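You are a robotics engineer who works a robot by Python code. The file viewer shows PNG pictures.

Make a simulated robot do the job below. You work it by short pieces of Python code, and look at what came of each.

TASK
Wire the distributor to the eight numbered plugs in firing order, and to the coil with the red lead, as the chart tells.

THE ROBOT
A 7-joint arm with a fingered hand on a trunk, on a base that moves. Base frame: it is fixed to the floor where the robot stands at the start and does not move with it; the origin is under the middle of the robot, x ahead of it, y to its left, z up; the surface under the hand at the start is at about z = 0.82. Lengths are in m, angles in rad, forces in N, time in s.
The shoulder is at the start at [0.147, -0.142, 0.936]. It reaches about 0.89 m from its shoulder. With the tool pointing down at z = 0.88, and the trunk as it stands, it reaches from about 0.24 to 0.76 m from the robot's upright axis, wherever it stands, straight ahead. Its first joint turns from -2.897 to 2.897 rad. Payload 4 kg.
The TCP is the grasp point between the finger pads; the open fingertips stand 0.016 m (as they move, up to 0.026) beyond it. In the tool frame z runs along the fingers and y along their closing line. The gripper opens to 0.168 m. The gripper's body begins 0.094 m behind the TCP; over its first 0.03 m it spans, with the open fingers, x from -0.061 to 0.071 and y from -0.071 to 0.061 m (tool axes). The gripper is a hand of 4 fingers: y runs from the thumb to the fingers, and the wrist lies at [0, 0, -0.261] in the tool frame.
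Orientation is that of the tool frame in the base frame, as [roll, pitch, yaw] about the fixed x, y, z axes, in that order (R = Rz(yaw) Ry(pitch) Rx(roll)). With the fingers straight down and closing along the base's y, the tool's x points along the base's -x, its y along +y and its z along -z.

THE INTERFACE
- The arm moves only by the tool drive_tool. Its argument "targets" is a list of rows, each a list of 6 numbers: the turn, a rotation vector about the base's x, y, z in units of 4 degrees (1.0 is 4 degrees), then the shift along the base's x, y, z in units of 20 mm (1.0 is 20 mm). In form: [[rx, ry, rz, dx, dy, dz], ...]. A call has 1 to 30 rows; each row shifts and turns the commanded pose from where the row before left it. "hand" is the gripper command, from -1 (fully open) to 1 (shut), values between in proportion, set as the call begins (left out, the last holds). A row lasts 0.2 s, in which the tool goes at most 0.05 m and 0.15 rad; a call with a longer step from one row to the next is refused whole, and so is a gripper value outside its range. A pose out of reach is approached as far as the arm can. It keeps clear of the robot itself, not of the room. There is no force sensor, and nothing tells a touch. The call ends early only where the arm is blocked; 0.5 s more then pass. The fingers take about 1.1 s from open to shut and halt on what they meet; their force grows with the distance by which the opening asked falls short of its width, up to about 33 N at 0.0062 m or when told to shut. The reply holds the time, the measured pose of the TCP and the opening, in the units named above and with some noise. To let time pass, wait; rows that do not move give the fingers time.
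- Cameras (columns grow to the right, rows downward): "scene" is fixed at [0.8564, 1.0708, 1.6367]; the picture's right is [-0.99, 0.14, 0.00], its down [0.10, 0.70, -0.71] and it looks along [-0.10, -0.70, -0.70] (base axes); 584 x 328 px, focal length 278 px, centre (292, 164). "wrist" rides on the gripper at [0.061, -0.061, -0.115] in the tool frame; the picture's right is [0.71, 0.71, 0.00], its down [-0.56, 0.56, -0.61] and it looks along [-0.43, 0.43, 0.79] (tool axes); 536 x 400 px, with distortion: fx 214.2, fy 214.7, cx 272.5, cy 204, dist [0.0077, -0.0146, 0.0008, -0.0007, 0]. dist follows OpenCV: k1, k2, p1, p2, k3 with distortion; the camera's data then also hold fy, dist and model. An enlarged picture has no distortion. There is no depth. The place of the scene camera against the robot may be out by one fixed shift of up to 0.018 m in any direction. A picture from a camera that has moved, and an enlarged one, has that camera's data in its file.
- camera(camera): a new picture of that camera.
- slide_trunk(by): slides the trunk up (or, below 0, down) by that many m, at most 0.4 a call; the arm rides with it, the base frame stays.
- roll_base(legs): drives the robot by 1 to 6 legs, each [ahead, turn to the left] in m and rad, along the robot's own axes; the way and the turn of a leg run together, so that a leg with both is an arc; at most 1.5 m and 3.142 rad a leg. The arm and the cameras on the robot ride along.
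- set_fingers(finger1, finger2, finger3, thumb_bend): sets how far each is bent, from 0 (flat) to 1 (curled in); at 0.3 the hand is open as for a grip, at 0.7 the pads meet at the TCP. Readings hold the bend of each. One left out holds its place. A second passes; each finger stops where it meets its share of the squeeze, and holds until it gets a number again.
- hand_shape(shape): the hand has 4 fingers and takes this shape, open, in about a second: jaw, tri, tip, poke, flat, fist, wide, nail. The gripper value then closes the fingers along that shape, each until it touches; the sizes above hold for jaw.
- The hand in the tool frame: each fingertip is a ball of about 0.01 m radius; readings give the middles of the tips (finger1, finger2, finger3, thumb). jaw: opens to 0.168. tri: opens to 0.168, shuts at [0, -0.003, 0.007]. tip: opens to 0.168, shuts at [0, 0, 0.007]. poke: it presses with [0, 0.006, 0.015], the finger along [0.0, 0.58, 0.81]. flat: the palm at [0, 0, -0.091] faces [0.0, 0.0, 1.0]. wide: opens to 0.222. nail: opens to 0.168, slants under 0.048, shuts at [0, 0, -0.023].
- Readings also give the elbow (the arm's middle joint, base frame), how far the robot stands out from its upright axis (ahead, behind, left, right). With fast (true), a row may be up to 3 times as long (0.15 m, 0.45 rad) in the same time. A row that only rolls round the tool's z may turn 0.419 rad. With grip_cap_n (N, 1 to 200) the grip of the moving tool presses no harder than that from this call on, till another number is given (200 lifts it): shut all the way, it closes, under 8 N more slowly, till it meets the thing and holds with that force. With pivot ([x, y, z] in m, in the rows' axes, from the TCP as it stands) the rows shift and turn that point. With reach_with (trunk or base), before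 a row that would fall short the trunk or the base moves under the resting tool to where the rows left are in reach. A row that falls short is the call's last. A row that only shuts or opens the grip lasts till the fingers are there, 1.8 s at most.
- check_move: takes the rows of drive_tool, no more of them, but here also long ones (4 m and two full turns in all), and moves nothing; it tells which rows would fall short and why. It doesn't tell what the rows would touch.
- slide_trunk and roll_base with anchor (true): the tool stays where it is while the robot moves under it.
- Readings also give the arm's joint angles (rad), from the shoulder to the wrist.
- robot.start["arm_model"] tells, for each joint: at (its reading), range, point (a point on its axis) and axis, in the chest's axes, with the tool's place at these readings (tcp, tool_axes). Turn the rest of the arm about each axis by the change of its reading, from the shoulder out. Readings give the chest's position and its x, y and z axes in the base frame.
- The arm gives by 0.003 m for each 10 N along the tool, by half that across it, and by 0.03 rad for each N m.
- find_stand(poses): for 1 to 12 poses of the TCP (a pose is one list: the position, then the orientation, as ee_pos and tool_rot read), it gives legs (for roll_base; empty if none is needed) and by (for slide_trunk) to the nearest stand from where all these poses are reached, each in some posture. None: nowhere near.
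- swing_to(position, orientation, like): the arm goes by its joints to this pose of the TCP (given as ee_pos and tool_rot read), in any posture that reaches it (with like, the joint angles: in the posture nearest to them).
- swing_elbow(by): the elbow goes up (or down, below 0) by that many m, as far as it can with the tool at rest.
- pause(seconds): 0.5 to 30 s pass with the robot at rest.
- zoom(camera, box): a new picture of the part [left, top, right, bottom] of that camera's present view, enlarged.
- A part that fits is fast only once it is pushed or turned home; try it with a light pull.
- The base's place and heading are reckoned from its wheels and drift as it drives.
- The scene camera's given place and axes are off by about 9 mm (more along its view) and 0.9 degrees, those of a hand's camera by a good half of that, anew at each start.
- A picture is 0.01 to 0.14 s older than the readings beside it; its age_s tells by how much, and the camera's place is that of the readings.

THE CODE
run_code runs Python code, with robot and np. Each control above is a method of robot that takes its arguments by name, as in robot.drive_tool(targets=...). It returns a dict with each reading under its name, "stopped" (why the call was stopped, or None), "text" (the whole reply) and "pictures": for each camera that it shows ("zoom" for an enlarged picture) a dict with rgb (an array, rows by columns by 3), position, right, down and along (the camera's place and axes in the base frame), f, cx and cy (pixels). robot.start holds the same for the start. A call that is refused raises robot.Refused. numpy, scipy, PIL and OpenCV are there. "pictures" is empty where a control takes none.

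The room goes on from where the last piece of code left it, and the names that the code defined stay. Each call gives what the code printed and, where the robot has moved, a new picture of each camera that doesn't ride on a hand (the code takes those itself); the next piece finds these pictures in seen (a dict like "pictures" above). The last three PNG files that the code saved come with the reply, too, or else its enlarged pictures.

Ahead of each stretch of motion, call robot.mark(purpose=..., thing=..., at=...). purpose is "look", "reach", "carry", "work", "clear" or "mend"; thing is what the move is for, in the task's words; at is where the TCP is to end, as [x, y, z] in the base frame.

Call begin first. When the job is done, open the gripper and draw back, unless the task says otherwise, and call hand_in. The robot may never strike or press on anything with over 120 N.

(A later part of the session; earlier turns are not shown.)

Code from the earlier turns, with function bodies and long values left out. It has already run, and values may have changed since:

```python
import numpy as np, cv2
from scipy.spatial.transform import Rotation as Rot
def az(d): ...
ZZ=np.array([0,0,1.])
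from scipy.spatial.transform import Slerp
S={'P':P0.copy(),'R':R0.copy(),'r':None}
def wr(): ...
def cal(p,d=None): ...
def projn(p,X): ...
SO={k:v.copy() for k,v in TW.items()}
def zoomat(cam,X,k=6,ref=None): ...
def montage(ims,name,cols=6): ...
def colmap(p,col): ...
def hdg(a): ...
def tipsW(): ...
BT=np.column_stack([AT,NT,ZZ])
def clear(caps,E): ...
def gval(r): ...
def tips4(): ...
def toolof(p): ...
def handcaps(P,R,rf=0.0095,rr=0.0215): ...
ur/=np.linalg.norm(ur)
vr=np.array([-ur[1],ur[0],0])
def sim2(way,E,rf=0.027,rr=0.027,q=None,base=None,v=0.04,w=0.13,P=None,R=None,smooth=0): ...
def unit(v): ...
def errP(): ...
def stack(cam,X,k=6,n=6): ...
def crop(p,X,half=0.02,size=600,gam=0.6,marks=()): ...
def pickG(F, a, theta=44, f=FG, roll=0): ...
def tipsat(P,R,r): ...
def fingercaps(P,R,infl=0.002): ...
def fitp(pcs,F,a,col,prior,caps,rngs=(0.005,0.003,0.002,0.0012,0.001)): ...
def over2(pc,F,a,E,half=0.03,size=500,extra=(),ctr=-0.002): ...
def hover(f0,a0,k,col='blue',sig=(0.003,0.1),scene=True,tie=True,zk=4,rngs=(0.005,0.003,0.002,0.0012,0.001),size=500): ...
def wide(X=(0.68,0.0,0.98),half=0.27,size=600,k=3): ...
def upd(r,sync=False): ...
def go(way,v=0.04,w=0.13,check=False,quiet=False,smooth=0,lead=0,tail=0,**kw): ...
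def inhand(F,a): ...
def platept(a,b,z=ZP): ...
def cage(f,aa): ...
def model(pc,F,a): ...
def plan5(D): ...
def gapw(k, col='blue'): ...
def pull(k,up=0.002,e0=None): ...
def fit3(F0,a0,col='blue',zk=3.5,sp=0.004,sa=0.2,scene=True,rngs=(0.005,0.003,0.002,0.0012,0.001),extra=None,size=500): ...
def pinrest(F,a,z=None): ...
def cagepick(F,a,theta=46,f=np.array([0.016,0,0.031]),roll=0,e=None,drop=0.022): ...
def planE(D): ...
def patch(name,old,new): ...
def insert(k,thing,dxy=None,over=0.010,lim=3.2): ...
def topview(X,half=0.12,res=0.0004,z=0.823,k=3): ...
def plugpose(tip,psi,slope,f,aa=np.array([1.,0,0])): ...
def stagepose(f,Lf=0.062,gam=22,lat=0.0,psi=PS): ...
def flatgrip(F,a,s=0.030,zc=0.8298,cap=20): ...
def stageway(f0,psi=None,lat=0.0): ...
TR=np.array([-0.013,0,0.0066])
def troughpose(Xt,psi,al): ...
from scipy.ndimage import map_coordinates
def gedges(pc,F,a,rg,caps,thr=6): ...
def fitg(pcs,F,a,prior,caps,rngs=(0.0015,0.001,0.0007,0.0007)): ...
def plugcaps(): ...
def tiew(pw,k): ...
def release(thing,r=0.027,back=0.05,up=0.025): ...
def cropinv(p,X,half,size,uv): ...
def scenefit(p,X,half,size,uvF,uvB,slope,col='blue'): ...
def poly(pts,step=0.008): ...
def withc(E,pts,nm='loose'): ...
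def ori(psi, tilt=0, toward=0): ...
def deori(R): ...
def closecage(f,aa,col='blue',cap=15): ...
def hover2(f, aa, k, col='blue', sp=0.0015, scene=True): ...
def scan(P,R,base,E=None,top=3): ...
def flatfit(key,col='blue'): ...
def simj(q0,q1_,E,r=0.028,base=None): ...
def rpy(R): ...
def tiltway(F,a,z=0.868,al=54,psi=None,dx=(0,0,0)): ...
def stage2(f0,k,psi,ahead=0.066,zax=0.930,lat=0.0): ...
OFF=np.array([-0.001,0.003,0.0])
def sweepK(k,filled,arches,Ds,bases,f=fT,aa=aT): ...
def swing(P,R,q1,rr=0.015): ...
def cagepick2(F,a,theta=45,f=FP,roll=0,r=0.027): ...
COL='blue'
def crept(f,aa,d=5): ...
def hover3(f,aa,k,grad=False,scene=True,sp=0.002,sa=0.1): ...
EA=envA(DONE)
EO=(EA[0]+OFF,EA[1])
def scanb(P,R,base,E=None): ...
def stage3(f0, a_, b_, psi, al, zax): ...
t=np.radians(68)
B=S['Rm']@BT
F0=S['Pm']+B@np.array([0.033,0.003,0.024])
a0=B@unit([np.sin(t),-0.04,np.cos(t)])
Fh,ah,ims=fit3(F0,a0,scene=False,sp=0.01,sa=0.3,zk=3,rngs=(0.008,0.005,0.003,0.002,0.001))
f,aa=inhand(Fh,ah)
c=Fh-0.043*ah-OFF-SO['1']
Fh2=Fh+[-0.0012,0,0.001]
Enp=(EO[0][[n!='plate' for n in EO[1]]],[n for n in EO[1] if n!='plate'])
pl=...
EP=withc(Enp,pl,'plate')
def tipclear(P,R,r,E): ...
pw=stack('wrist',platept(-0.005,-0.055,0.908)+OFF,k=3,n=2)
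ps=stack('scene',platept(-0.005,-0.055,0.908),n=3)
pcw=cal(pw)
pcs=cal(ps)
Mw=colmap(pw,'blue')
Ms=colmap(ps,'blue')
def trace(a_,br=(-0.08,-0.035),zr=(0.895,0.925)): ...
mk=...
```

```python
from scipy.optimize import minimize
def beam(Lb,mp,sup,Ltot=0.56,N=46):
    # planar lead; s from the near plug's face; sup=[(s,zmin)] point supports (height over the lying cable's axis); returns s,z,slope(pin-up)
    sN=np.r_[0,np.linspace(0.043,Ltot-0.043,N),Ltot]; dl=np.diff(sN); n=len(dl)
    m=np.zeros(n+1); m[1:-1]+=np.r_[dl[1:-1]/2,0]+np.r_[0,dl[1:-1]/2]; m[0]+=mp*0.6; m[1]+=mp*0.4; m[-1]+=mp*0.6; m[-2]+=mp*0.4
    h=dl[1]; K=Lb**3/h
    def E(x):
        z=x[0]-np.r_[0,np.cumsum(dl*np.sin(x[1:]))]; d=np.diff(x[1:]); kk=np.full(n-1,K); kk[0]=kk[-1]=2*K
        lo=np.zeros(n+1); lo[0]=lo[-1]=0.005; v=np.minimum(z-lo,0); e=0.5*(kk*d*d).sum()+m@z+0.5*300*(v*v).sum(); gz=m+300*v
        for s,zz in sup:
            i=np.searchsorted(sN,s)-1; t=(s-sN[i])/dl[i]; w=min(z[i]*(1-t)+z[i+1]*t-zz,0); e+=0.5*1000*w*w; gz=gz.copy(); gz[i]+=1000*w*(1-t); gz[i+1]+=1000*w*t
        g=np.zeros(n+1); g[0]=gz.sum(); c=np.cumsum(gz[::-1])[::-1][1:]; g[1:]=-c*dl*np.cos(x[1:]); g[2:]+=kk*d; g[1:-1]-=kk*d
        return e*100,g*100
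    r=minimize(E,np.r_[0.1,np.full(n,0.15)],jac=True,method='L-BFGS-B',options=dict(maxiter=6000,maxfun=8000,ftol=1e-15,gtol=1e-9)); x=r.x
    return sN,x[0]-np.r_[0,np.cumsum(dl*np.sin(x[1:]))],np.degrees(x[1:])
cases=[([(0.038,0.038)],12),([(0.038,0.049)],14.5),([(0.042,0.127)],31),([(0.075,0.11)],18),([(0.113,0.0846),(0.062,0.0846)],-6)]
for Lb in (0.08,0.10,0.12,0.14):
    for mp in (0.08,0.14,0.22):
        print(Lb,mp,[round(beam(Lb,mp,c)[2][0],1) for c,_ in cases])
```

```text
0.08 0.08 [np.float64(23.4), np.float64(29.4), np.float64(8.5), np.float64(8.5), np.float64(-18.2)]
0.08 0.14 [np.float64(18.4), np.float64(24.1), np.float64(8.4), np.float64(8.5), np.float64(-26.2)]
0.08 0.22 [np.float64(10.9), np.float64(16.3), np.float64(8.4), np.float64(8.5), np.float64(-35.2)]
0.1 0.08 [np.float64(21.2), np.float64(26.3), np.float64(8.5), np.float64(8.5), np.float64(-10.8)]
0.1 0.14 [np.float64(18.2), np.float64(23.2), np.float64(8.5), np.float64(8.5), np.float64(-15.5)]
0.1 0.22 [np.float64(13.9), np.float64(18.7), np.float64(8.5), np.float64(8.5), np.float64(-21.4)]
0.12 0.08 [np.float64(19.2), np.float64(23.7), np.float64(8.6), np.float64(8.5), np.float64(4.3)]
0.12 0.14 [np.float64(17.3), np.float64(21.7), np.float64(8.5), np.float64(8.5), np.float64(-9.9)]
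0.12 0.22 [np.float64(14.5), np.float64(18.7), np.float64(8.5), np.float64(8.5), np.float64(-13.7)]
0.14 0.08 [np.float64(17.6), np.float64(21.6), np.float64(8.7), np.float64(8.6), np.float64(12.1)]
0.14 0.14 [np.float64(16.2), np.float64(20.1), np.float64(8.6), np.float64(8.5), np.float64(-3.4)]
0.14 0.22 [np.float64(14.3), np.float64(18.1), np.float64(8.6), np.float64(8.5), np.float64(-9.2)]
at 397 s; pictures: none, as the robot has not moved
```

```python
pl=np.array([platept(a_,b_)+OFF for a_ in np.arange(-0.035,0.2,0.002) for b_ in np.r_[np.arange(-0.0585,-0.03,0.002),np.arange(-0.03,0.024,0.005)]])
keep=[n not in('plate','sup') for n in EO[1]]; EP=withc((EO[0][keep],[n for n,k in zip(EO[1],keep) if k]),pl,'plate')
ap=az(267)*np.cos(0.21)+ZZ*np.sin(0.21); Fp=platept(0.002,-0.060,0.9145)+OFF+0.043*ap
def troughG(F,a,theta,off,roll,s=0.040):
    t=np.radians(theta); u=np.array([np.sin(t),0,np.cos(t)]); n=np.array([np.cos(t),0,-np.sin(t)])
    f=np.array([-0.0128,0,0.0068])+s*u+off*n; return pickG(F,a,theta,f=f,roll=roll)+(f,)
for th in (90,80):
    for rl in (15,25,32):
        for off in (0.004,0.006):
            Pk,Rk,f_=troughG(Fp,ap,th,off,rl)
            print(th,rl,off,deori(Rk),'tips open %.1f shut %.1f'%(tipclear(Pk,Rk,0.025,EP)*1000,tipclear(Pk,Rk,0.018,EP)*1000),np.round(clear(handcaps(Pk,Rk,0.025,0.025),EP)[0]*1000,1),clear(handcaps(Pk,Rk,0.025,0.025),EP)[1:])
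        print('      ',scanb(Pk,Rk,S['base']))
```

```text
90 15 0.004 (np.float64(268.6), np.float64(19.1), np.float64(319.1)) tips open 0.6 shut 0.4 -0.3 ('tip3', 'plate')
90 15 0.006 (np.float64(268.6), np.float64(19.1), np.float64(319.1)) tips open -1.3 shut -1.5 -2.2 ('tip3', 'plate')
       -1.8:m0.60 sk190 c121 | -1.4:m0.36 sk193 c121 | -1.0:m0.11 sk194 c112 | 0.2:m0.16 sk195 c53 | 0.6:m0.43 sk195 c61 | 1.0:m0.38 sk195 c110 | 1.4:m0.05 sk195 c118
90 25 0.004 (np.float64(269.7), np.float64(27.6), np.float64(332.9)) tips open 3.7 shut 2.2 3.1 ('tip3', 'plate')
90 25 0.006 (np.float64(269.7), np.float64(27.6), np.float64(332.9)) tips open 1.9 shut 0.9 1.3 ('tip3', 'plate')
       -1.8:m0.45 sk177 c114 | -1.4:m0.17 sk177 c114 | 0.2:m0.04 sk177 c53 | 0.6:m0.32 sk177 c61 | 1.0:m0.26 sk177 c110
90 32 0.004 (np.float64(270.5), np.float64(34.0), np.float64(338.6)) tips open 3.9 shut 0.9 4.5 ('tip2', 'plate')
90 32 0.006 (np.float64(270.5), np.float64(34.0), np.float64(338.6)) tips open 3.4 shut -0.1 3.8 ('tip3', 'plate')
       -1.8:m0.32 sk170 c106 | -1.4:m0.04 sk170 c105 | 0.6:m0.24 sk170 c61 | 1.0:m0.17 sk170 c110
80 15 0.004 (np.float64(267.3), np.float64(26.6), np.float64(301.7)) tips open -0.2 shut 0.4 -1.4 ('tip3', 'plate')
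80 15 0.006 (np.float64(267.3), np.float64(26.6), np.float64(301.7)) tips open -2.0 shut -1.5 -3.3 ('tip3', 'plate')
       -1.8:m0.70 sk144 c86 | -1.4:m0.38 sk149 c94 | -1.0:m0.14 sk152 c95 | -0.6:m0.03 sk155 c62 | -0.2:m0.10 sk157 c46 | 0.2:m0.31 sk157 c53 | 0.6:m0.62 sk157 c61 | 1.0:m0.28 sk154 c93
80 25 0.004 (np.float64(267.5), np.float64(33.2), np.float64(316.5)) tips open 2.9 shut 2.2 2.0 ('tip3', 'plate')
80 25 0.006 (np.float64(267.5), np.float64(33.2), np.float64(316.5)) tips open 1.1 shut 0.9 0.2 ('tip3', 'plate')
       -1.8:m0.48 sk129 c70 | -1.4:m0.19 sk131 c70 | 0.2:m0.20 sk134 c53 | 0.6:m0.51 sk134 c61 | 1.0:m0.18 sk134 c69
80 32 0.004 (np.float64(267.6), np.float64(38.7), np.float64(323.6)) tips open 3.7 shut 0.9 4.2 ('tip2', 'plate')
80 32 0.006 (np.float64(267.6), np.float64(38.7), np.float64(323.6)) tips open 3.2 shut -0.1 2.7 ('tip3', 'plate')
       -1.8:m0.35 sk121 c60 | -1.4:m0.07 sk122 c60 | 0.2:m0.14 sk124 c53 | 0.6:m0.43 sk124 c61 | 1.0:m0.11 sk124 c62
at 397 s; pictures: none, as the robot has not moved
```

```python
Rc=S['R'].copy(); e=errP(); tp=BT@np.array([-0.010,0,0.0065])
def tipsto(a_,b_,z): return platept(a_,b_,z)+OFF-Rc@tp-e
w1=[(tipsto(0.008,-0.059,0.921),Rc,0.006),(tipsto(-0.002,-0.0565,0.920),Rc,0.005),(tipsto(-0.003,-0.0565,0.9138),Rc,0.004)]
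w2=[(tipsto(-0.032,-0.0505,0.9138),Rc,0.008)]
sim2(w1+w2,(EP[0]-e,EP[1]),rf=0.014,rr=0.014)
robot.mark(purpose='mend',thing='blue lead that hangs too far over the edge',at=list(map(float,w2[-1][0]+e)))
go(w1,hand=1.0,grip_cap_n=10,quiet=True); print(tips4(),np.round(errP()*1000,1))
montage([zoomat('wrist',S['Pm'],k=1.8)['rgb'],wide(platept(0,-0.04),half=0.08,k=6,size=500)],'m.png',2)
```

```text
rows 6 unreached 0 margin 0.39 skel 0.192 arm (0.088, 'j6', 'archc') hand (-0.0022, 'tip3', 'plate', array([0.67 , 0.147, 0.921])) q [-1.01  0.7   0.26  2.11  0.37  0.84 -2.25]
r [10.4  9.1 11.8  7.8] z [10.6  9.1  8.4  9.1] lat [ 0.1 -0.2 -0.1 -0.5] zW [0.9199 0.9177 0.9181 0.9209] [-0.6 -3.2  7.7]
at 399 s; pictures: scene, m.png
```

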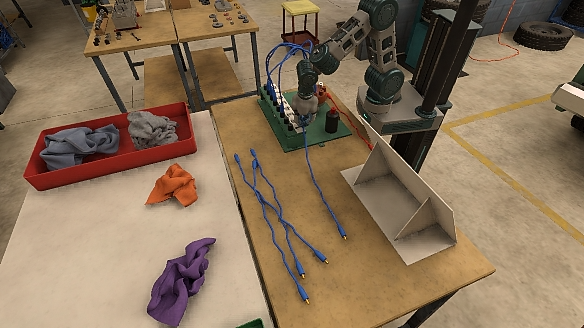

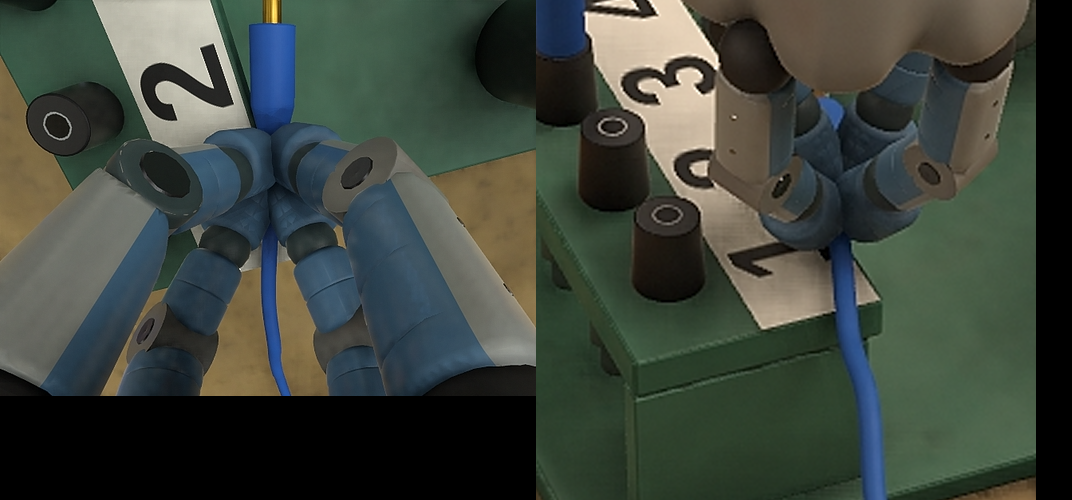

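```python
d=errP()[2]-0.0006-0.0012; P0=S['P']+[0,0,d]; sh=platept(-0.032,-0.0505)-platept(-0.003,-0.0565)
go([(P0,Rc,0.007),(P0+sh,Rc,0.009)],quiet=True); print(tips4(),np.round(errP()*1000,1))
montage([zoomat('wrist',S['Pm'],k=1.5)['rgb'],wide(platept(0,-0.04),half=0.08,k=6,size=500)],'m.png',2)
```

```text
r [10.4  9.5 12.9  8.6] z [10.6 10.2 10.   8.4] lat [ 0.1  0.8 -0.6  0.7] zW [0.921  0.9177 0.9172 0.9229] [-3.2 -4.   2.7]
at 401 s; pictures: scene, m.png
```

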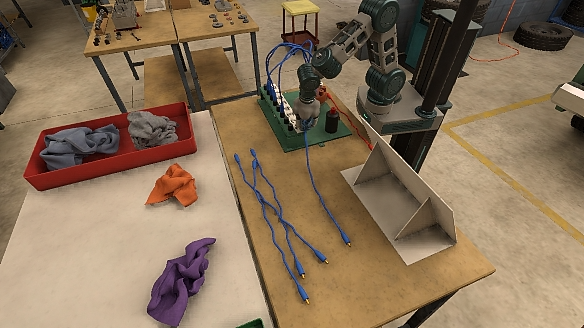

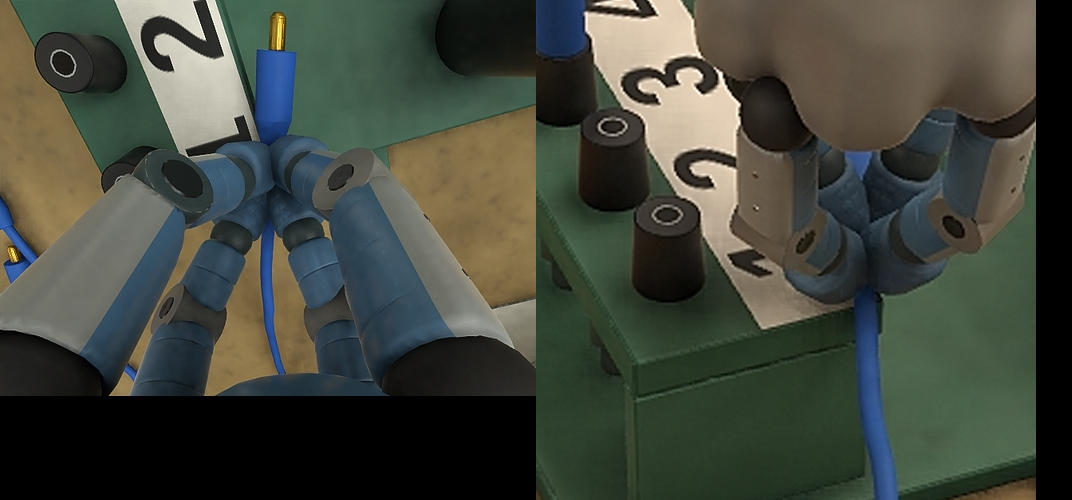

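```python
F0=Fh+sh+[-0.003,-0.004,0.003]; a0=unit(az(264)*np.cos(0.03)-ZZ*0.03)
Fh,ah,ims=fit3(F0,a0,scene=False,sp=0.006,sa=0.2,zk=3,rngs=(0.006,0.004,0.003,0.002,0.001))
c=Fh-0.043*ah-OFF-SO['1']; print('cone end a,b',c@ur,c@vr,(Fh-0.043*ah)[2])
Xc=platept(-0.035,-0.055,0.908); pw=stack('wrist',Xc+OFF,k=3,n=2); ps=stack('scene',Xc,n=3); pcw=cal(pw); pcs=cal(ps); Mw=colmap(pw,'blue'); Ms=colmap(ps,'blue')
for a_ in (-0.045,-0.05,-0.06): print(a_,trace(a_,br=(-0.075,-0.03)))
mk=[platept(a_,-0.058) for a_ in np.arange(-0.035,0.06,0.005)]+[platept(-0.035,b_) for b_ in np.arange(-0.058,0.02,0.005)]
print([np.round([(x-OFF-SO['1'])@ur,(x-OFF-SO['1'])@vr],4) for x in tipsW()])
montage(ims+[crop(ps,Xc,half=0.03,size=500,gam=0.8,marks=mk)],'m.png',2)
```

```text
F [0.6568 0.0736 0.9057] heading 261.9 slope 8.9 cone z 0.9119 [(52, 0.07)]
cone end a,b 0.005231669440486445 -0.06634320531528172 0.9123627522729395
-0.045 (np.float64(-0.0488), 22, np.float64(-0.0488), 24)
-0.05 (np.float64(-0.0467), 24, np.float64(-0.047), 24)
-0.06 (np.float64(-0.0429), 23, np.float64(-0.0429), 23)
[array([-0.013 , -0.0668]), array([-0.0255, -0.063 ]), array([-0.0232, -0.0462]), array([-0.0106, -0.054 ])]
at 405 s; pictures: m.png
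```

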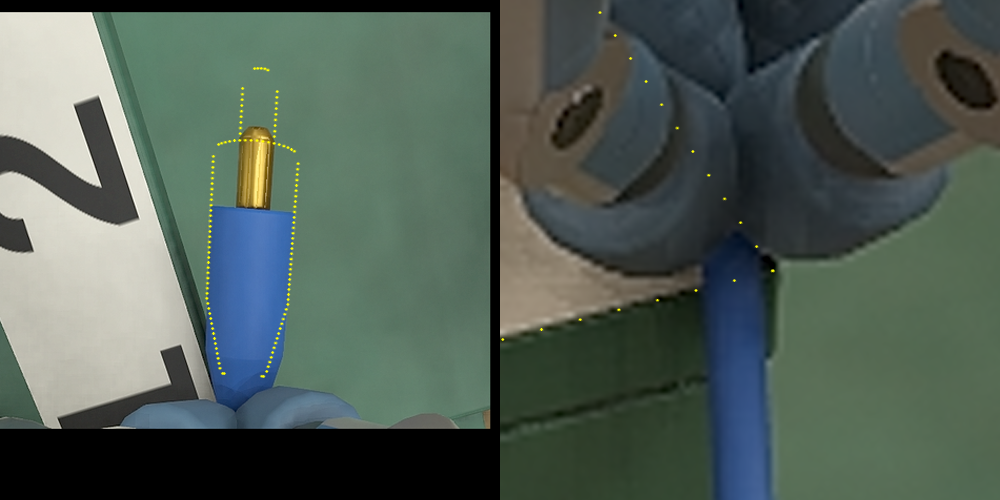

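```python
P0=S['P']; go([(P0+[0.001,-0.002,0.004],Rc,0.003),(P0+[0.001,-0.004,0.006],Rc,0.002)],hand=gval(0.028),tail=1,quiet=True); print(tips4(),np.round(errP()*1000,1))
a0=unit(az(264)*np.cos(0.2)+ZZ*0.2); F0=platept(-0.007,-0.061,0.913)+OFF+0.043*a0
Fh,ah,ims=fit3(F0,a0,scene=False,sp=0.008,sa=0.25,zk=3,rngs=(0.008,0.005,0.003,0.002,0.001))
c=Fh-0.043*ah-OFF-SO['1']; print('cone end a,b',c@ur,c@vr,(Fh-0.043*ah)[2])
ps=stack('scene',Xc,n=2); montage(ims+[over2(cal(ps),Fh-OFF,ah,None,half=0.05,size=500,ctr=-0.04,extra=mk)],'m.png',2)
```

```text
r [26.6 26.8 28.3 26.6] z [7.2 7.4 6.8 6.8] lat [-0.3  0.   0.  -0.2] zW [0.9312 0.9212 0.9216 0.9316] [0.  0.3 0.8]
F [0.6614 0.0859 0.9234] heading 264.7 slope -15.8 cone z 0.9126 [(102, 0.1)]
cone end a,b -0.005407396500807431 -0.061571416658788354 0.9117668955465131
at 408 s; pictures: scene, m.png
```

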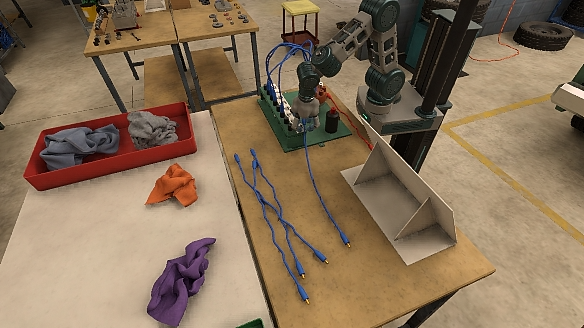

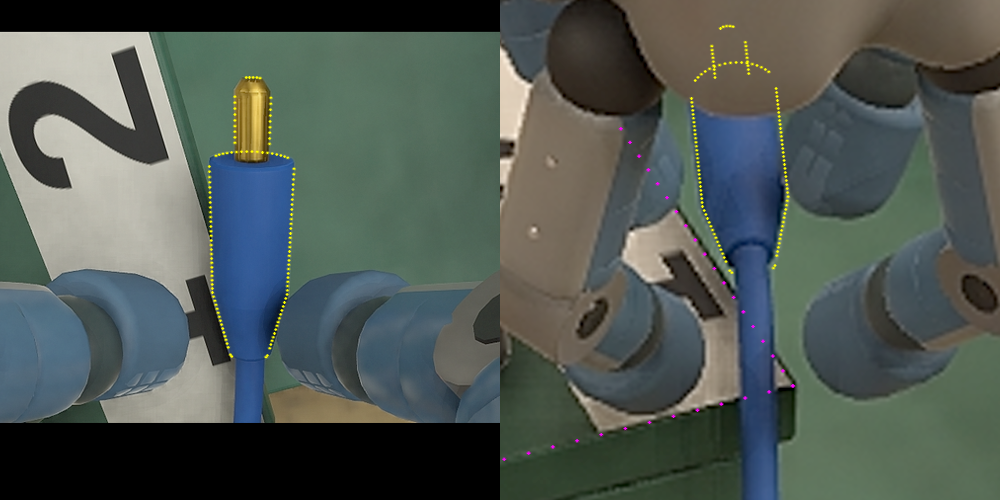

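```python
Fq=Fh+[0,0,0.0007]
for th,s_ in ((90,0.039),(84,0.039)):
    for rl in (28,34,40):
        for off in (0.005,0.007):
            Pk,Rk,f_=troughG(Fq,ah,th,off,rl,s=s_)
            print(th,rl,off,deori(Rk),'tips open %.1f shut %.1f'%(tipclear(Pk,Rk,0.027,EP)*1000,tipclear(Pk,Rk,0.018,EP)*1000),np.round(clear(handcaps(Pk,Rk,0.027,0.027),EP)[0]*1000,1),clear(handcaps(Pk,Rk,0.027,0.027),EP)[1:])
        print('      ',scanb(Pk,Rk,S['base']))
Pk,Rk,f_=troughG(Fq,ah,86,0.006,34,s=0.039)
sl=Slerp([0,1],Rot.from_matrix([S['R'],Rk])); pv=S['P']+S['R']@(BT@np.array([0,0,0.007])); pk=Pk+Rk@(BT@np.array([0,0,0.007]))
wr_=[((pv+(pk-pv)*t+[0,0,0.004*np.sin(np.pi*t)])-sl(u).as_matrix()@(BT@np.array([0,0,0.007])),sl(u).as_matrix(),0.008) for t,u in ((0.4,0.3),(0.7,0.65),(0.88,0.9),(1,1))]
sim2(wr_,EP,rf=0.027,rr=0.027,w=0.08); go(wr_,check=True,w=0.08)
```

```text
90 28 0.005 (np.float64(268.7), np.float64(31.8), np.float64(327.7)) tips open 2.0 shut 0.9 1.4 ('tip3', 'plate')
90 28 0.007 (np.float64(268.7), np.float64(31.8), np.float64(327.7)) tips open 0.3 shut -0.8 -0.3 ('tip3', 'plate')
       -1.8:m0.40 sk147 c84 | -1.4:m0.12 sk148 c84 | 0.2:m0.10 sk148 c53 | 0.6:m0.39 sk148 c61 | 1.0:m0.18 sk148 c85
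90 34 0.005 (np.float64(269.6), np.float64(37.1), np.float64(332.8)) tips open 3.9 shut 2.2 3.4 ('tip3', 'plate')
90 34 0.007 (np.float64(269.6), np.float64(37.1), np.float64(332.8)) tips open 2.3 shut 0.6 1.9 ('tip3', 'plate')
       -1.8:m0.29 sk143 c79 | -1.4:m0.01 sk143 c79 | 0.2:m0.04 sk143 c53 | 0.6:m0.33 sk143 c61 | 1.0:m0.11 sk143 c84
90 40 0.005 (np.float64(270.5), np.float64(42.5), np.float64(336.8)) tips open 5.7 shut 1.3 5.4 ('tip3', 'plate')
90 40 0.007 (np.float64(270.5), np.float64(42.5), np.float64(336.8)) tips open 4.2 shut 0.5 4.0 ('tip3', 'plate')
       -1.8:m0.19 sk143 c80 | 0.6:m0.29 sk144 c61 | 1.0:m0.04 sk144 c87
84 28 0.005 (np.float64(267.2), np.float64(35.2), np.float64(318.7)) tips open 1.4 shut 0.9 0.7 ('tip3', 'plate')
84 28 0.007 (np.float64(267.2), np.float64(35.2), np.float64(318.7)) tips open -0.2 shut -0.9 -1.1 ('tip3', 'plate')
       -1.8:m0.43 sk118 c58 | -1.4:m0.14 sk119 c57 | 0.2:m0.20 sk122 c53 | 0.6:m0.47 sk122 c60 | 1.0:m0.14 sk122 c58
84 34 0.005 (np.float64(267.7), np.float64(40.1), np.float64(324.5)) tips open 3.4 shut 2.2 2.7 ('tip3', 'plate')
84 34 0.007 (np.float64(267.7), np.float64(40.1), np.float64(324.5)) tips open 1.8 shut 0.6 1.2 ('tip3', 'plate')
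       -1.8:m0.32 sk113 c51 | -1.4:m0.04 sk113 c52 | 0.2:m0.15 sk116 c53 | 0.6:m0.39 sk116 c58 | 1.0:m0.08 sk116 c55
84 40 0.005 (np.float64(268.3), np.float64(45.2), np.float64(329.0)) tips open 5.2 shut 1.2 4.8 ('tip3', 'plate')
84 40 0.007 (np.float64(268.3), np.float64(45.2), np.float64(329.0)) tips open 3.8 shut 0.5 3.3 ('tip3', 'plate')
       -1.8:m0.22 sk112 c53 | 0.2:m0.11 sk116 c53 | 0.6:m0.32 sk116 c61 | 1.0:m0.02 sk116 c58
rows 8 unreached 0 margin 0.00 skel 0.123 arm (0.063, 'j6', 'chart') hand (0.0022, 'tip3', 'plate', array([0.663, 0.112, 0.918])) q [-1.36  1.02  0.15  2.57  0.52 -0.03 -2.1 ]
9 every row is in reach
fingertips at the last pose, as now bent (base frame): [[0.648, 0.09, 0.909], [0.653, 0.125, 0.896], [0.686, 0.129, 0.917], [0.68, 0.092, 0.929]]
at 408 s; pictures: scene
```

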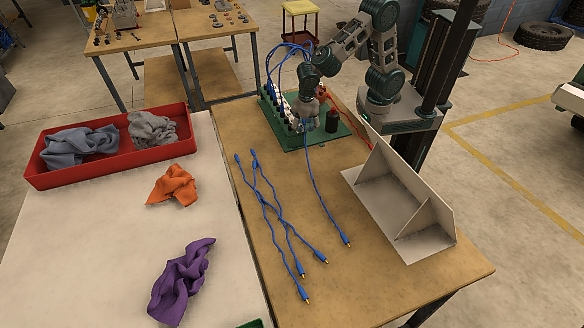

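```python
Pk,Rk,f_=troughG(Fq,ah,88,0.006,31,s=0.039); e=errP(); cc=BT@np.array([0,0,0.007])
sl=Slerp([0,1],Rot.from_matrix([S['R'],Rk])); pv=S['P']+S['R']@cc; pk=Pk-e+Rk@cc
wr_=[((pv+(pk-pv)*t+[0,0,0.004*np.sin(np.pi*t)])-sl(u).as_matrix()@cc,sl(u).as_matrix(),0.008) for t,u in ((0.4,0.3),(0.7,0.65),(0.88,0.9),(1,1))]
robot.mark(purpose='reach',thing='blue lead plug, taking it under the cone',at=list(map(float,Pk)))
go(wr_,w=0.07); print('resid',np.round((S['Pm']-Pk)*1000,1),tips4())
t=np.radians(88); f,aa,ims=hover(f_,np.array([np.sin(t),0,np.cos(t)]),None,sig=(0.004,0.12),scene=False); cage(f,aa)
montage(ims+[wide(platept(0,-0.04),half=0.08,k=6,size=500)],'m.png',2)
```

```text
t 410.5 pos [0.6631 0.1102 0.9177] err mm [-0.1 -1.   0.5] deg [ 0.32  0.06 -0.31] q [-1.27  0.97  0.09  2.58  0.46  0.04 -2.15] base [0.209  0.0002 0.0025 1.1034] bend [0.61, 0.62, 0.61, 0.62]
resid [-0.1 -1.4 -0.3] r [26.6 26.8 28.3 26.6] z [7.2 7.4 6.8 6.8] lat [-0.3  0.   0.  -0.2] zW [0.9082 0.8967 0.9161 0.927 ]

face [24.8 -1.1  2.9] skew 1.5 theta 86.5 [(92, 0.03)] r [26.6 26.8 28.3 26.6] z [7.2 7.4 6.8 6.8] lat 
front s 5.7 off 4.4 lat 18.8; rear s 43.9 off 6.9 lat 19.5;
at 411 s; pictures: scene, m.png
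```

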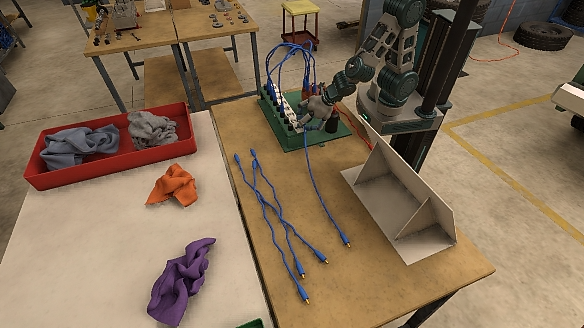

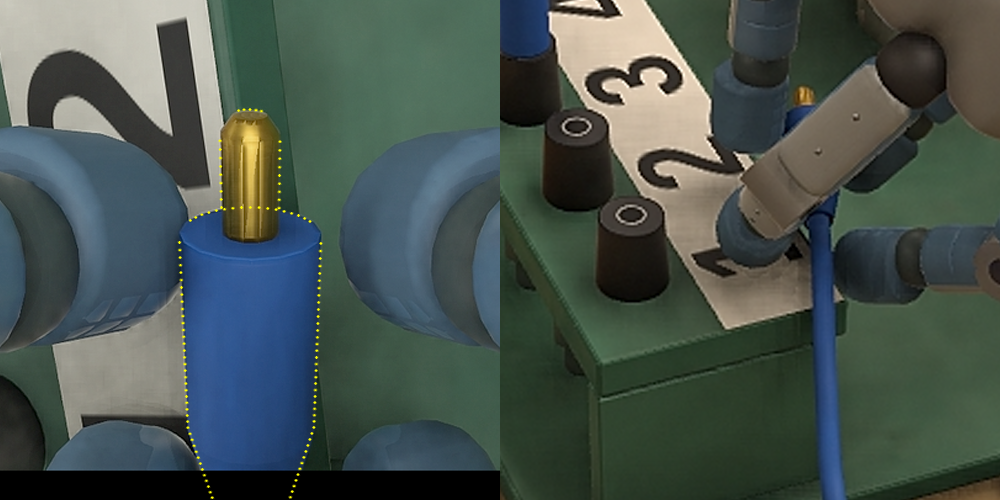

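```python
r=robot.set_fingers(finger1=0.655,thumb_bend=0.655,finger2=0.666,finger3=0.666); upd(r); print(tips4(),np.round(errP()*1000,1))
f,aa,ims=hover(f,aa,None,sig=(0.004,0.12),scene=False); cage(f,aa); montage(ims,'m.png',2)
e=errP(); EOe=(EA[0]+OFF-e,EA[1])
wC=[(S['P']+[-0.002,0.002,0.022],S['R'],0.012)]+[troughpose(np.array(Xt)-e,psi,al)+(v,) for Xt,psi,al,v in [((0.70,0.145,0.975),274,22,0.025),((0.775,0.14,0.97),282,28,0.03),((0.835,0.105,0.925),286,42,0.03),((0.848,0.075,0.875),287,53,0.022),((0.85,0.062,0.852),287,57,0.012)]]
for i in (2,3,4,6): sim2(wC[:i],EOe,rf=0.018,rr=0.022)
go(wC,check=True,smooth=1,w=0.12)
```

```text
r [22.  19.1 26.5 19.1] z [7.7 7.4 6.7 7.1] lat [-0.2  0.  -0.5  0.1] zW [0.9088 0.9014 0.9167 0.923 ] [ 0.  -0.8  0.9]

face [22.9  0.3  0.5] skew -3.7 theta 92.5 [(50, 0.26)] r [22.  19.1 26.5 19.1] z [7.7 7.4 6.7 7.1] lat 
front s 8.6 off 6.5 lat 14.4; rear s 38.8 off 4.9 lat 16.3; 
rows 5 unreached 0 margin 0.00 skel 0.137 arm (0.076, 'j6', 'chart') hand (0.0008, 'tip2', 'plate', array([0.663, 0.112, 0.923])) q [-1.06  0.68  0.29  1.87  0.71  0.99 -2.64]
rows 7 unreached 0 margin 0.00 skel 0.137 arm (0.076, 'j6', 'chart') hand (0.0008, 'tip2', 'plate', array([0.663, 0.112, 0.923])) q [-0.93  0.49  0.5   1.62  0.89  0.94 -2.88]
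rows 9 unreached 0 margin 0.00 skel 0.137 arm (0.076, 'j6', 'chart') hand (0.0008, 'tip2', 'plate', array([0.663, 0.112, 0.923])) q [-0.85  0.36  0.81  1.45  1.07  0.73 -2.96]
rows 11 unreached 0 margin 0.00 skel 0.13 arm (0.076, 'j6', 'chart') hand (0.0008, 'tip2', 'plate', array([0.663, 0.112, 0.923])) q [-0.82  0.3   1.15  1.36  1.19  0.49 -2.83]
18 every row is in reach
fingertips at the last pose, as now bent (base frame): [[0.84, 0.042, 0.874], [0.837, 0.058, 0.85], [0.867, 0.07, 0.846], [0.867, 0.053, 0.873]]
at 412 s; pictures: scene, m.png
```

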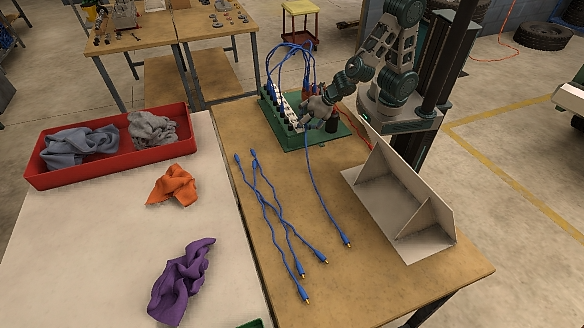

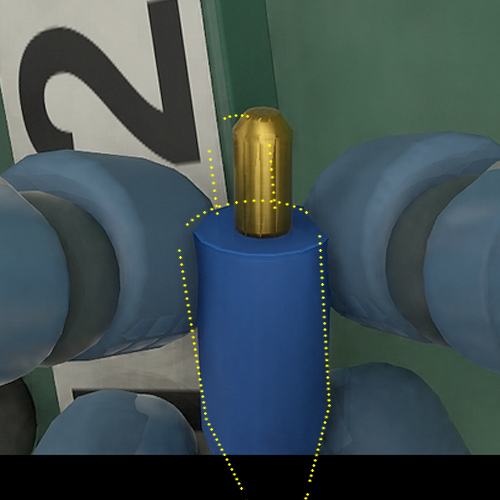

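```python
robot.mark(purpose='carry',thing='blue lead plug, tilting the hand for the pressing grip',at=list(map(float,wC[-1][0])))
go([(S['P']+[0,0,0.006],S['R'],0.003),wC[0]],quiet=True); print(tips4())
t=np.radians(88); f,aa,ims=hover(np.array([0.024,0.001,0.001]),np.array([np.sin(t),0,np.cos(t)]),None,sig=(0.004,0.12),scene=False); cage(f,aa); montage(ims+[zoomat('wrist',S['Pm'],k=1.8)['rgb']],'m.png',2)
```

```text
r [18.2 17.8 26.5 19.5] z [6.7 5.8 6.7 7. ] lat [-0.2  0.5 -0.5  0.2] zW [0.9313 0.9244 0.9377 0.9443]

face [24.6 -0.5  0.2] skew 1.9 theta 86.8 [(44, 0.16)] r [18.2 17.8 26.5 19.5] z [6.7 5.8 6.7 7. ] lat 
front s 10.7 off 7.3 lat 13.2; rear s 39.6 off 8.3 lat 16.0;
at 414 s; pictures: scene, m.png
```

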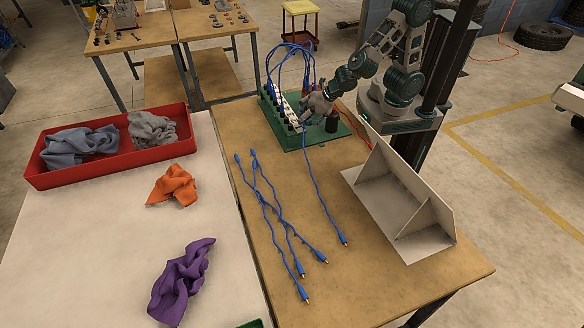

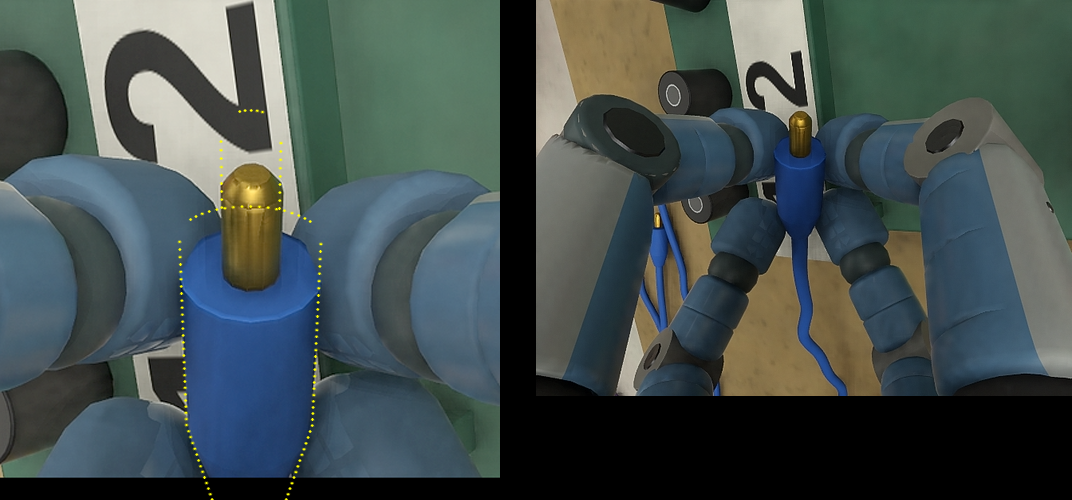

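```python
t=np.radians(110); f,aa,ims=hover(np.array([0.022,0.0,-0.008]),np.array([np.sin(t),0,np.cos(t)]),None,sig=(0.006,0.25),scene=False,rngs=(0.006,0.004,0.003,0.002,0.001)); cage(f,aa); print(S['F'],S['a'])
T=np.array(S['r']['fingertips'])@BT; print(np.round(T*1000,1)); d=f-T; s=d@aa; print(np.round(s*1000,1),np.round(np.linalg.norm(d-s[:,None]*aa,axis=1)*1000,1))
montage(ims+[wide(platept(0,-0.04,0.93),half=0.08,k=6,size=500)],'m.png',2)
```

```text
face [22.3 -0.3 -5.2] skew 2.9 theta 102.9 [(73, 0.1)] r [18.2 17.8 26.5 19.5] z [6.7 5.8 6.7 7. ] lat 
front s 11.2 off 9.7 lat 13.2; rear s 39.3 off 2.7 lat 16.0; 
[0.6568 0.093  0.9506] [-0.2588 -0.8559  0.4477]
[[ 13.   12.7   6.7]
 [-12.2  12.9   5.8]
 [-18.4 -19.1   6.7]
 [ 13.9 -13.6   7. ]]
[11.  35.4 43.2 11.5] [16.5 15.3 16.9 16.3]
at 414 s; pictures: m.png
```

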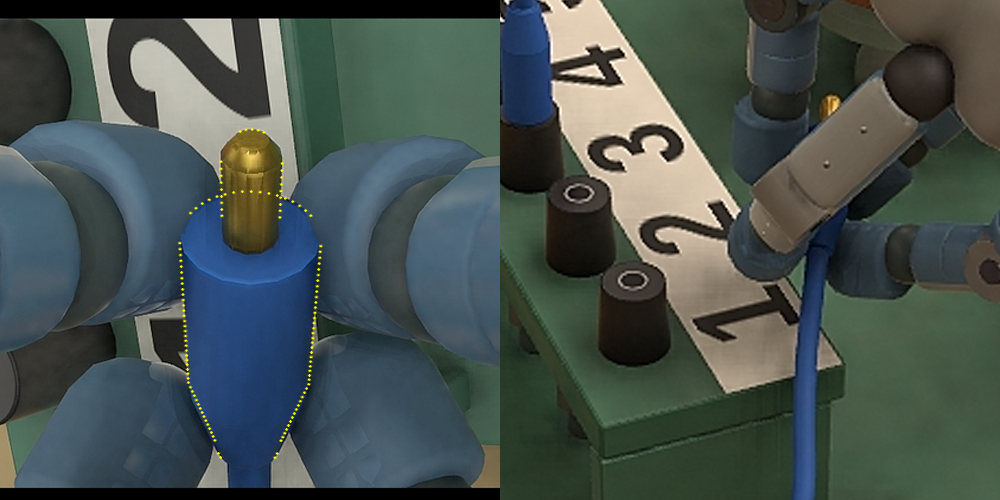

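```python
r=robot.set_fingers(finger3=0.668,finger2=0.668); upd(r); print(tips4())
f,aa,ims=hover(f,aa,None,sig=(0.004,0.2),scene=False); cage(f,aa); montage(ims,'m.png',2)
```

```text
r [18.2 19.6 21.1 19.5] z [6.7 7.3 6.7 7. ] lat [-0.2  0.7  0.1  0.2] zW [0.9312 0.9221 0.9365 0.9442]

face [21.9 -0.3 -4.9] skew 0.1 theta 102.5 [(61, 0.06)] r [18.2 19.6 21.1 19.5] z [6.7 7.3 6.7 7. ] lat 
front s 10.7 off 9.6 lat 13.2; rear s 37.8 off 3.8 lat 14.6;
at 415 s; pictures: scene, m.png
```

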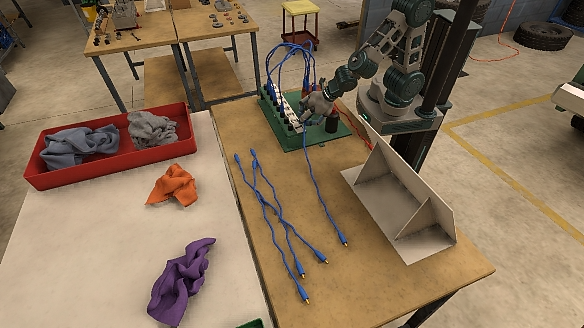

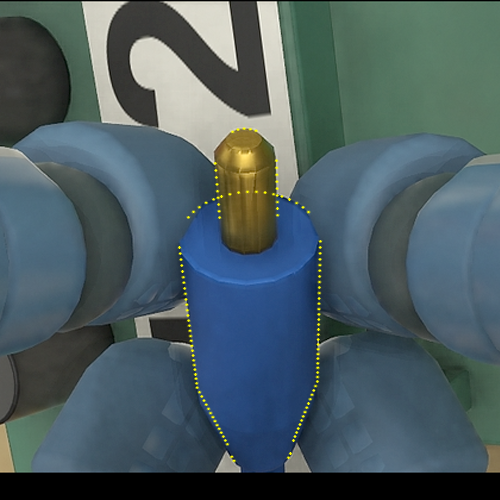

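```python
e=errP(); EOe=(EA[0]+OFF-e,EA[1])
wC=[troughpose(np.array(Xt)-e,psi,al)+(v,) for Xt,psi,al,v in [((0.695,0.135,0.962),272,14,0.02),((0.775,0.135,0.962),281,15,0.028),((0.828,0.11,0.915),286,22,0.028),((0.84,0.085,0.853),288,38,0.02)]]
sim2(wC,EOe,rf=0.02,rr=0.02,smooth=1); sim2(wC[1:],EOe,rf=0.02,rr=0.02,P=wC[0][0],R=wC[0][1])
go(wC,smooth=1,w=0.11); print(tips4())
f,aa,ims=hover(f,aa,None,sig=(0.006,0.3),scene=False,rngs=(0.006,0.004,0.003,0.002,0.001)); cage(f,aa)
montage(ims+[zoomat('wrist',S['Pm'],k=1.8)['rgb']],'m.png',2)
```

```text
rows 10 unreached 0 margin 0.11 skel 0.146 arm (0.085, 'j6', 'chart') hand (0.0112, 'tip2', 'plate', array([0.664, 0.114, 0.942])) q [-0.91  0.55  0.89  1.51  0.83  0.59 -2.84]
rows 5 unreached 0 margin 0.12 skel 0.172 arm (0.095, 'link1', 'coil') hand (0.02, 'prox2', 'plate', array([0.837, 0.087, 0.887])) q [-0.91  0.55  0.89  1.51  0.83  0.59 -2.84]
t 418.1 pos [0.8422 0.0778 0.8662] err mm [ 0.8 -2.1 -0.1] deg [ 0.18  0.01 -0.11] q [-0.94  0.59  0.9   1.49  0.83  0.59 -2.85] base [0.2084 0.0007 0.0025 1.1065] bend [0.67, 0.66, 0.66, 0.65]
r [17.5 17.5 18.  20.6] z [4.6 6.7 6.8 7.1] lat [ 0.3 -0.4 -0.3 -0.9] zW [0.87   0.8531 0.8532 0.8691]

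face [23.9 -1.3 -4.5] skew -0.6 theta 81.8 [(78, 0.12)] r [17.5 17.5 18.  20.6] z [4.6 6.7 6.8 7.1] lat 
front s 9.3 off 11.8 lat 13.9; rear s 34.5 off 16.3 lat 12.5;
at 418 s; pictures: scene, m.png
```

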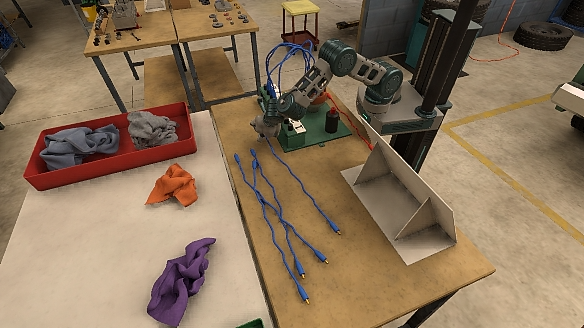

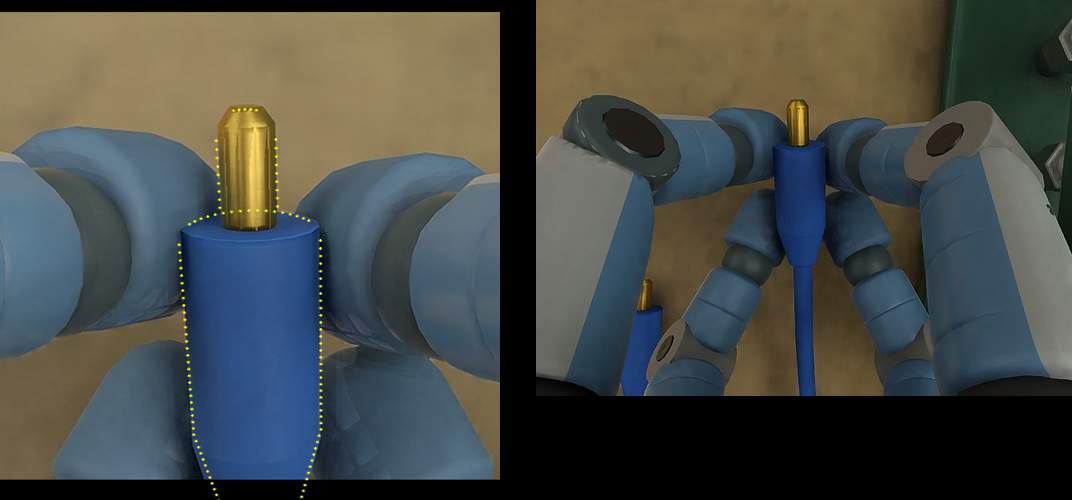

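```python
robot.mark(purpose='work',thing='blue lead plug, settling it into the pressing grip',at=list(map(float,S['Pm'])))
r=robot.set_fingers(finger1=0.59,thumb_bend=0.59,finger2=0.672,finger3=0.672); upd(r); print(tips4())
def infit(th,f0,sk=0.0,col=None):
    best_=None
    for df in (0,-0.008,0.008):
        t=np.radians(th); u=unit([np.sin(t),sk,np.cos(t)]); B=S['Rm']@BT; F0=S['Pm']+B@(np.array(f0)+df*u); a0=B@u
        if best_ is None: pw=zoomat('wrist',F0-0.008*a0,k=3.2); pc=cal(pw); Pp,Rp=toolof(pw); caps=fingercaps(Pp,Rp)
        F,a,info,_=fitp([pc],F0,a0,col or COL,lambda F,a:np.r_[(F-F0)/0.008,(a-a0)/0.3],caps,(0.006,0.004,0.003,0.002,0.001))
        sc=info[0][0]/(info[0][1]+0.1)
        if best_ is None or sc>best_[0]: best_=(sc,F,a,info)
    _,F,a,info=best_; B=Rp@BT; f=B.T@(F-Pp); aa=B.T@a; S['F'],S['a']=F,a
    print('face',np.round(f*1000,1),'theta %.1f skew %.1f'%(np.degrees(np.arctan2(aa[0],aa[2])),np.degrees(np.arcsin(aa[1]))),info,'F',F,'hdg %.1f up %.1f'%(hdg(a),np.degrees(np.arcsin(a[2])))); cage(f,aa)
    return f,aa,[over2(pc,F,a,None,half=0.04,size=500,ctr=-0.012)]
f,aa,ims=infit(64,[0.024,0,0.016]); montage(ims,'m.png')
```

```text
r [25.3 15.8 16.  33.8] z [4.9 6.6 6.9 7. ] lat [0.3 0.5 0.5 0. ] zW [0.8733 0.8545 0.8538 0.8756]
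face [21.3 -0.1  4.7] theta 72.0 skew -1.2 [(86, 0.05)] F [0.8477 0.0595 0.8758] hdg 289.2 up 19.8
front s 0.0 off 1.3 lat 21.0; rear s 30.3 off 12.0 lat 11.2;
at 420 s; pictures: scene, m.png
```

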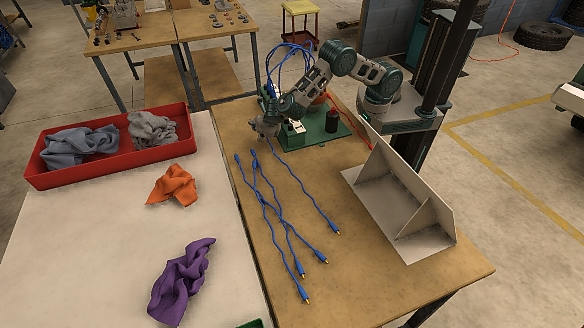

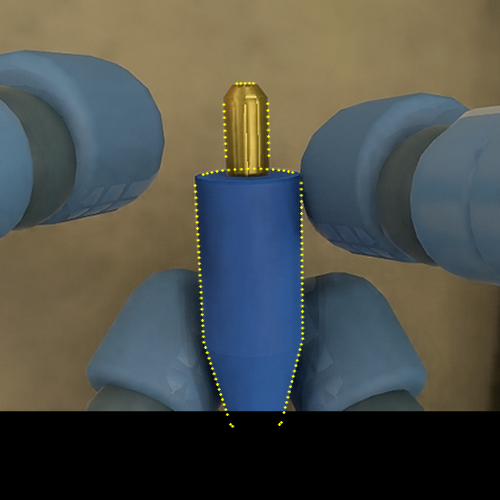

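```python
Xt=S['P']+S['R']@(BT@TR); X1=Xt-0.0065*az(289); X1[2]=0.8485
w_=[troughpose((Xt+X1)/2,288.5,48)+(0.006,),troughpose(X1,289,59)+(0.006,)]
sim2(w_,EOe,rf=0.016,rr=0.032); print('lowest',min(min(c[0][2],c[1][2])-c[2] for c in handcaps(w_[-1][0],w_[-1][1],0.016,0.03)))
go(w_,w=0.09); print(tips4())
f,aa,ims=infit(45,[0.021,0,0.026]); montage(ims,'m.png')
```

```text
rows 3 unreached 0 margin 0.15 skel 0.102 arm (0.055, 'upper', 'chart') hand (0.0151, 'lobe', 'plate', array([0.838, 0.09 , 0.863])) q [-0.95  0.39  1.21  1.3   1.23  0.48 -2.84]
lowest 0.8366786113087997
t 421.2 pos [0.8377 0.0902 0.8621] err mm [ 0.  -0.7 -0.9] deg [-0.11  0.04 -0.17] q [-0.93  0.37  1.2   1.3   1.23  0.48 -2.84] base [0.2083 0.0007 0.0025 1.1065] bend [0.6, 0.67, 0.67, 0.59]
r [30.6 15.8 16.  33.8] z [5.1 6.6 6.9 7. ] lat [0.1 0.5 0.5 0. ] zW [0.878  0.8494 0.8485 0.879 ]
face [21.4  1.2 25.4] theta 42.9 skew 0.8 [(116, 0.04)] F [0.8476 0.0593 0.8684] hdg 287.9 up 12.1
front s 13.3 off -14.1 lat 22.8; rear s 35.9 off 11.2 lat 11.2;
at 421 s; pictures: scene, m.png
```

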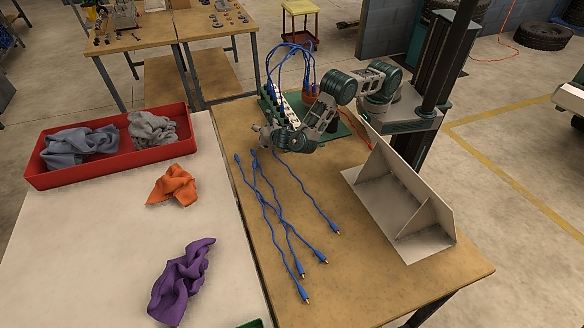

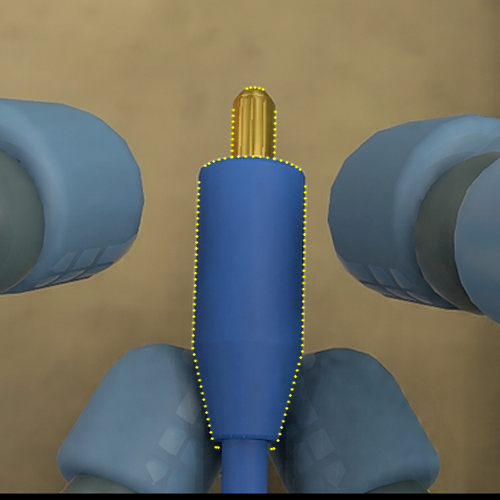

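```python
r=robot.set_fingers(finger1=0.662,thumb_bend=0.662,finger2=0.664,finger3=0.664); upd(r); print(tips4())
t=np.radians(40); f,aa,ims0=hover(np.array([0.018,0.001,0.028]),np.array([np.sin(t),0,np.cos(t)]),None,sig=(0.004,0.15),scene=False); cage(f,aa)
T=np.array(S['r']['fingertips'])@BT; d=f-T[T[:,0]>0].mean(0)
if d[0]*aa[2]-d[2]*aa[0]<-0.007:
    f,aa,ims=closecage(f,aa); montage(ims0+ims,'m.png',2)
else: montage(ims0,'m.png')
```

```text
r [23.5 18.8 17.6 19.4] z [6.2 7.  6.8 7.5] lat [-0.8 -0.4 -0.1  0. ] zW [0.8735 0.8467 0.8478 0.8698]

face [17.6  1.8 29.5] skew 2.3 theta 38.4 [(59, 0.12)] r [23.5 18.8 17.6 19.4] z [6.2 7.  6.8 7.5] lat 
front s 19.1 off -12.3 lat 14.9; rear s 36.7 off 10.0 lat 12.8; 

face [16.7  2.3 30.6] skew 0.8 theta 31.8 [(45, 0.04)] r [18.1 16.1 12.7 15.2] z [5.9 6.3 7.1 4.6] lat 
front s 24.0 off -9.3 lat 11.5; rear s 34.4 off 10.1 lat 10.4;
at 424 s; pictures: scene, m.png
```

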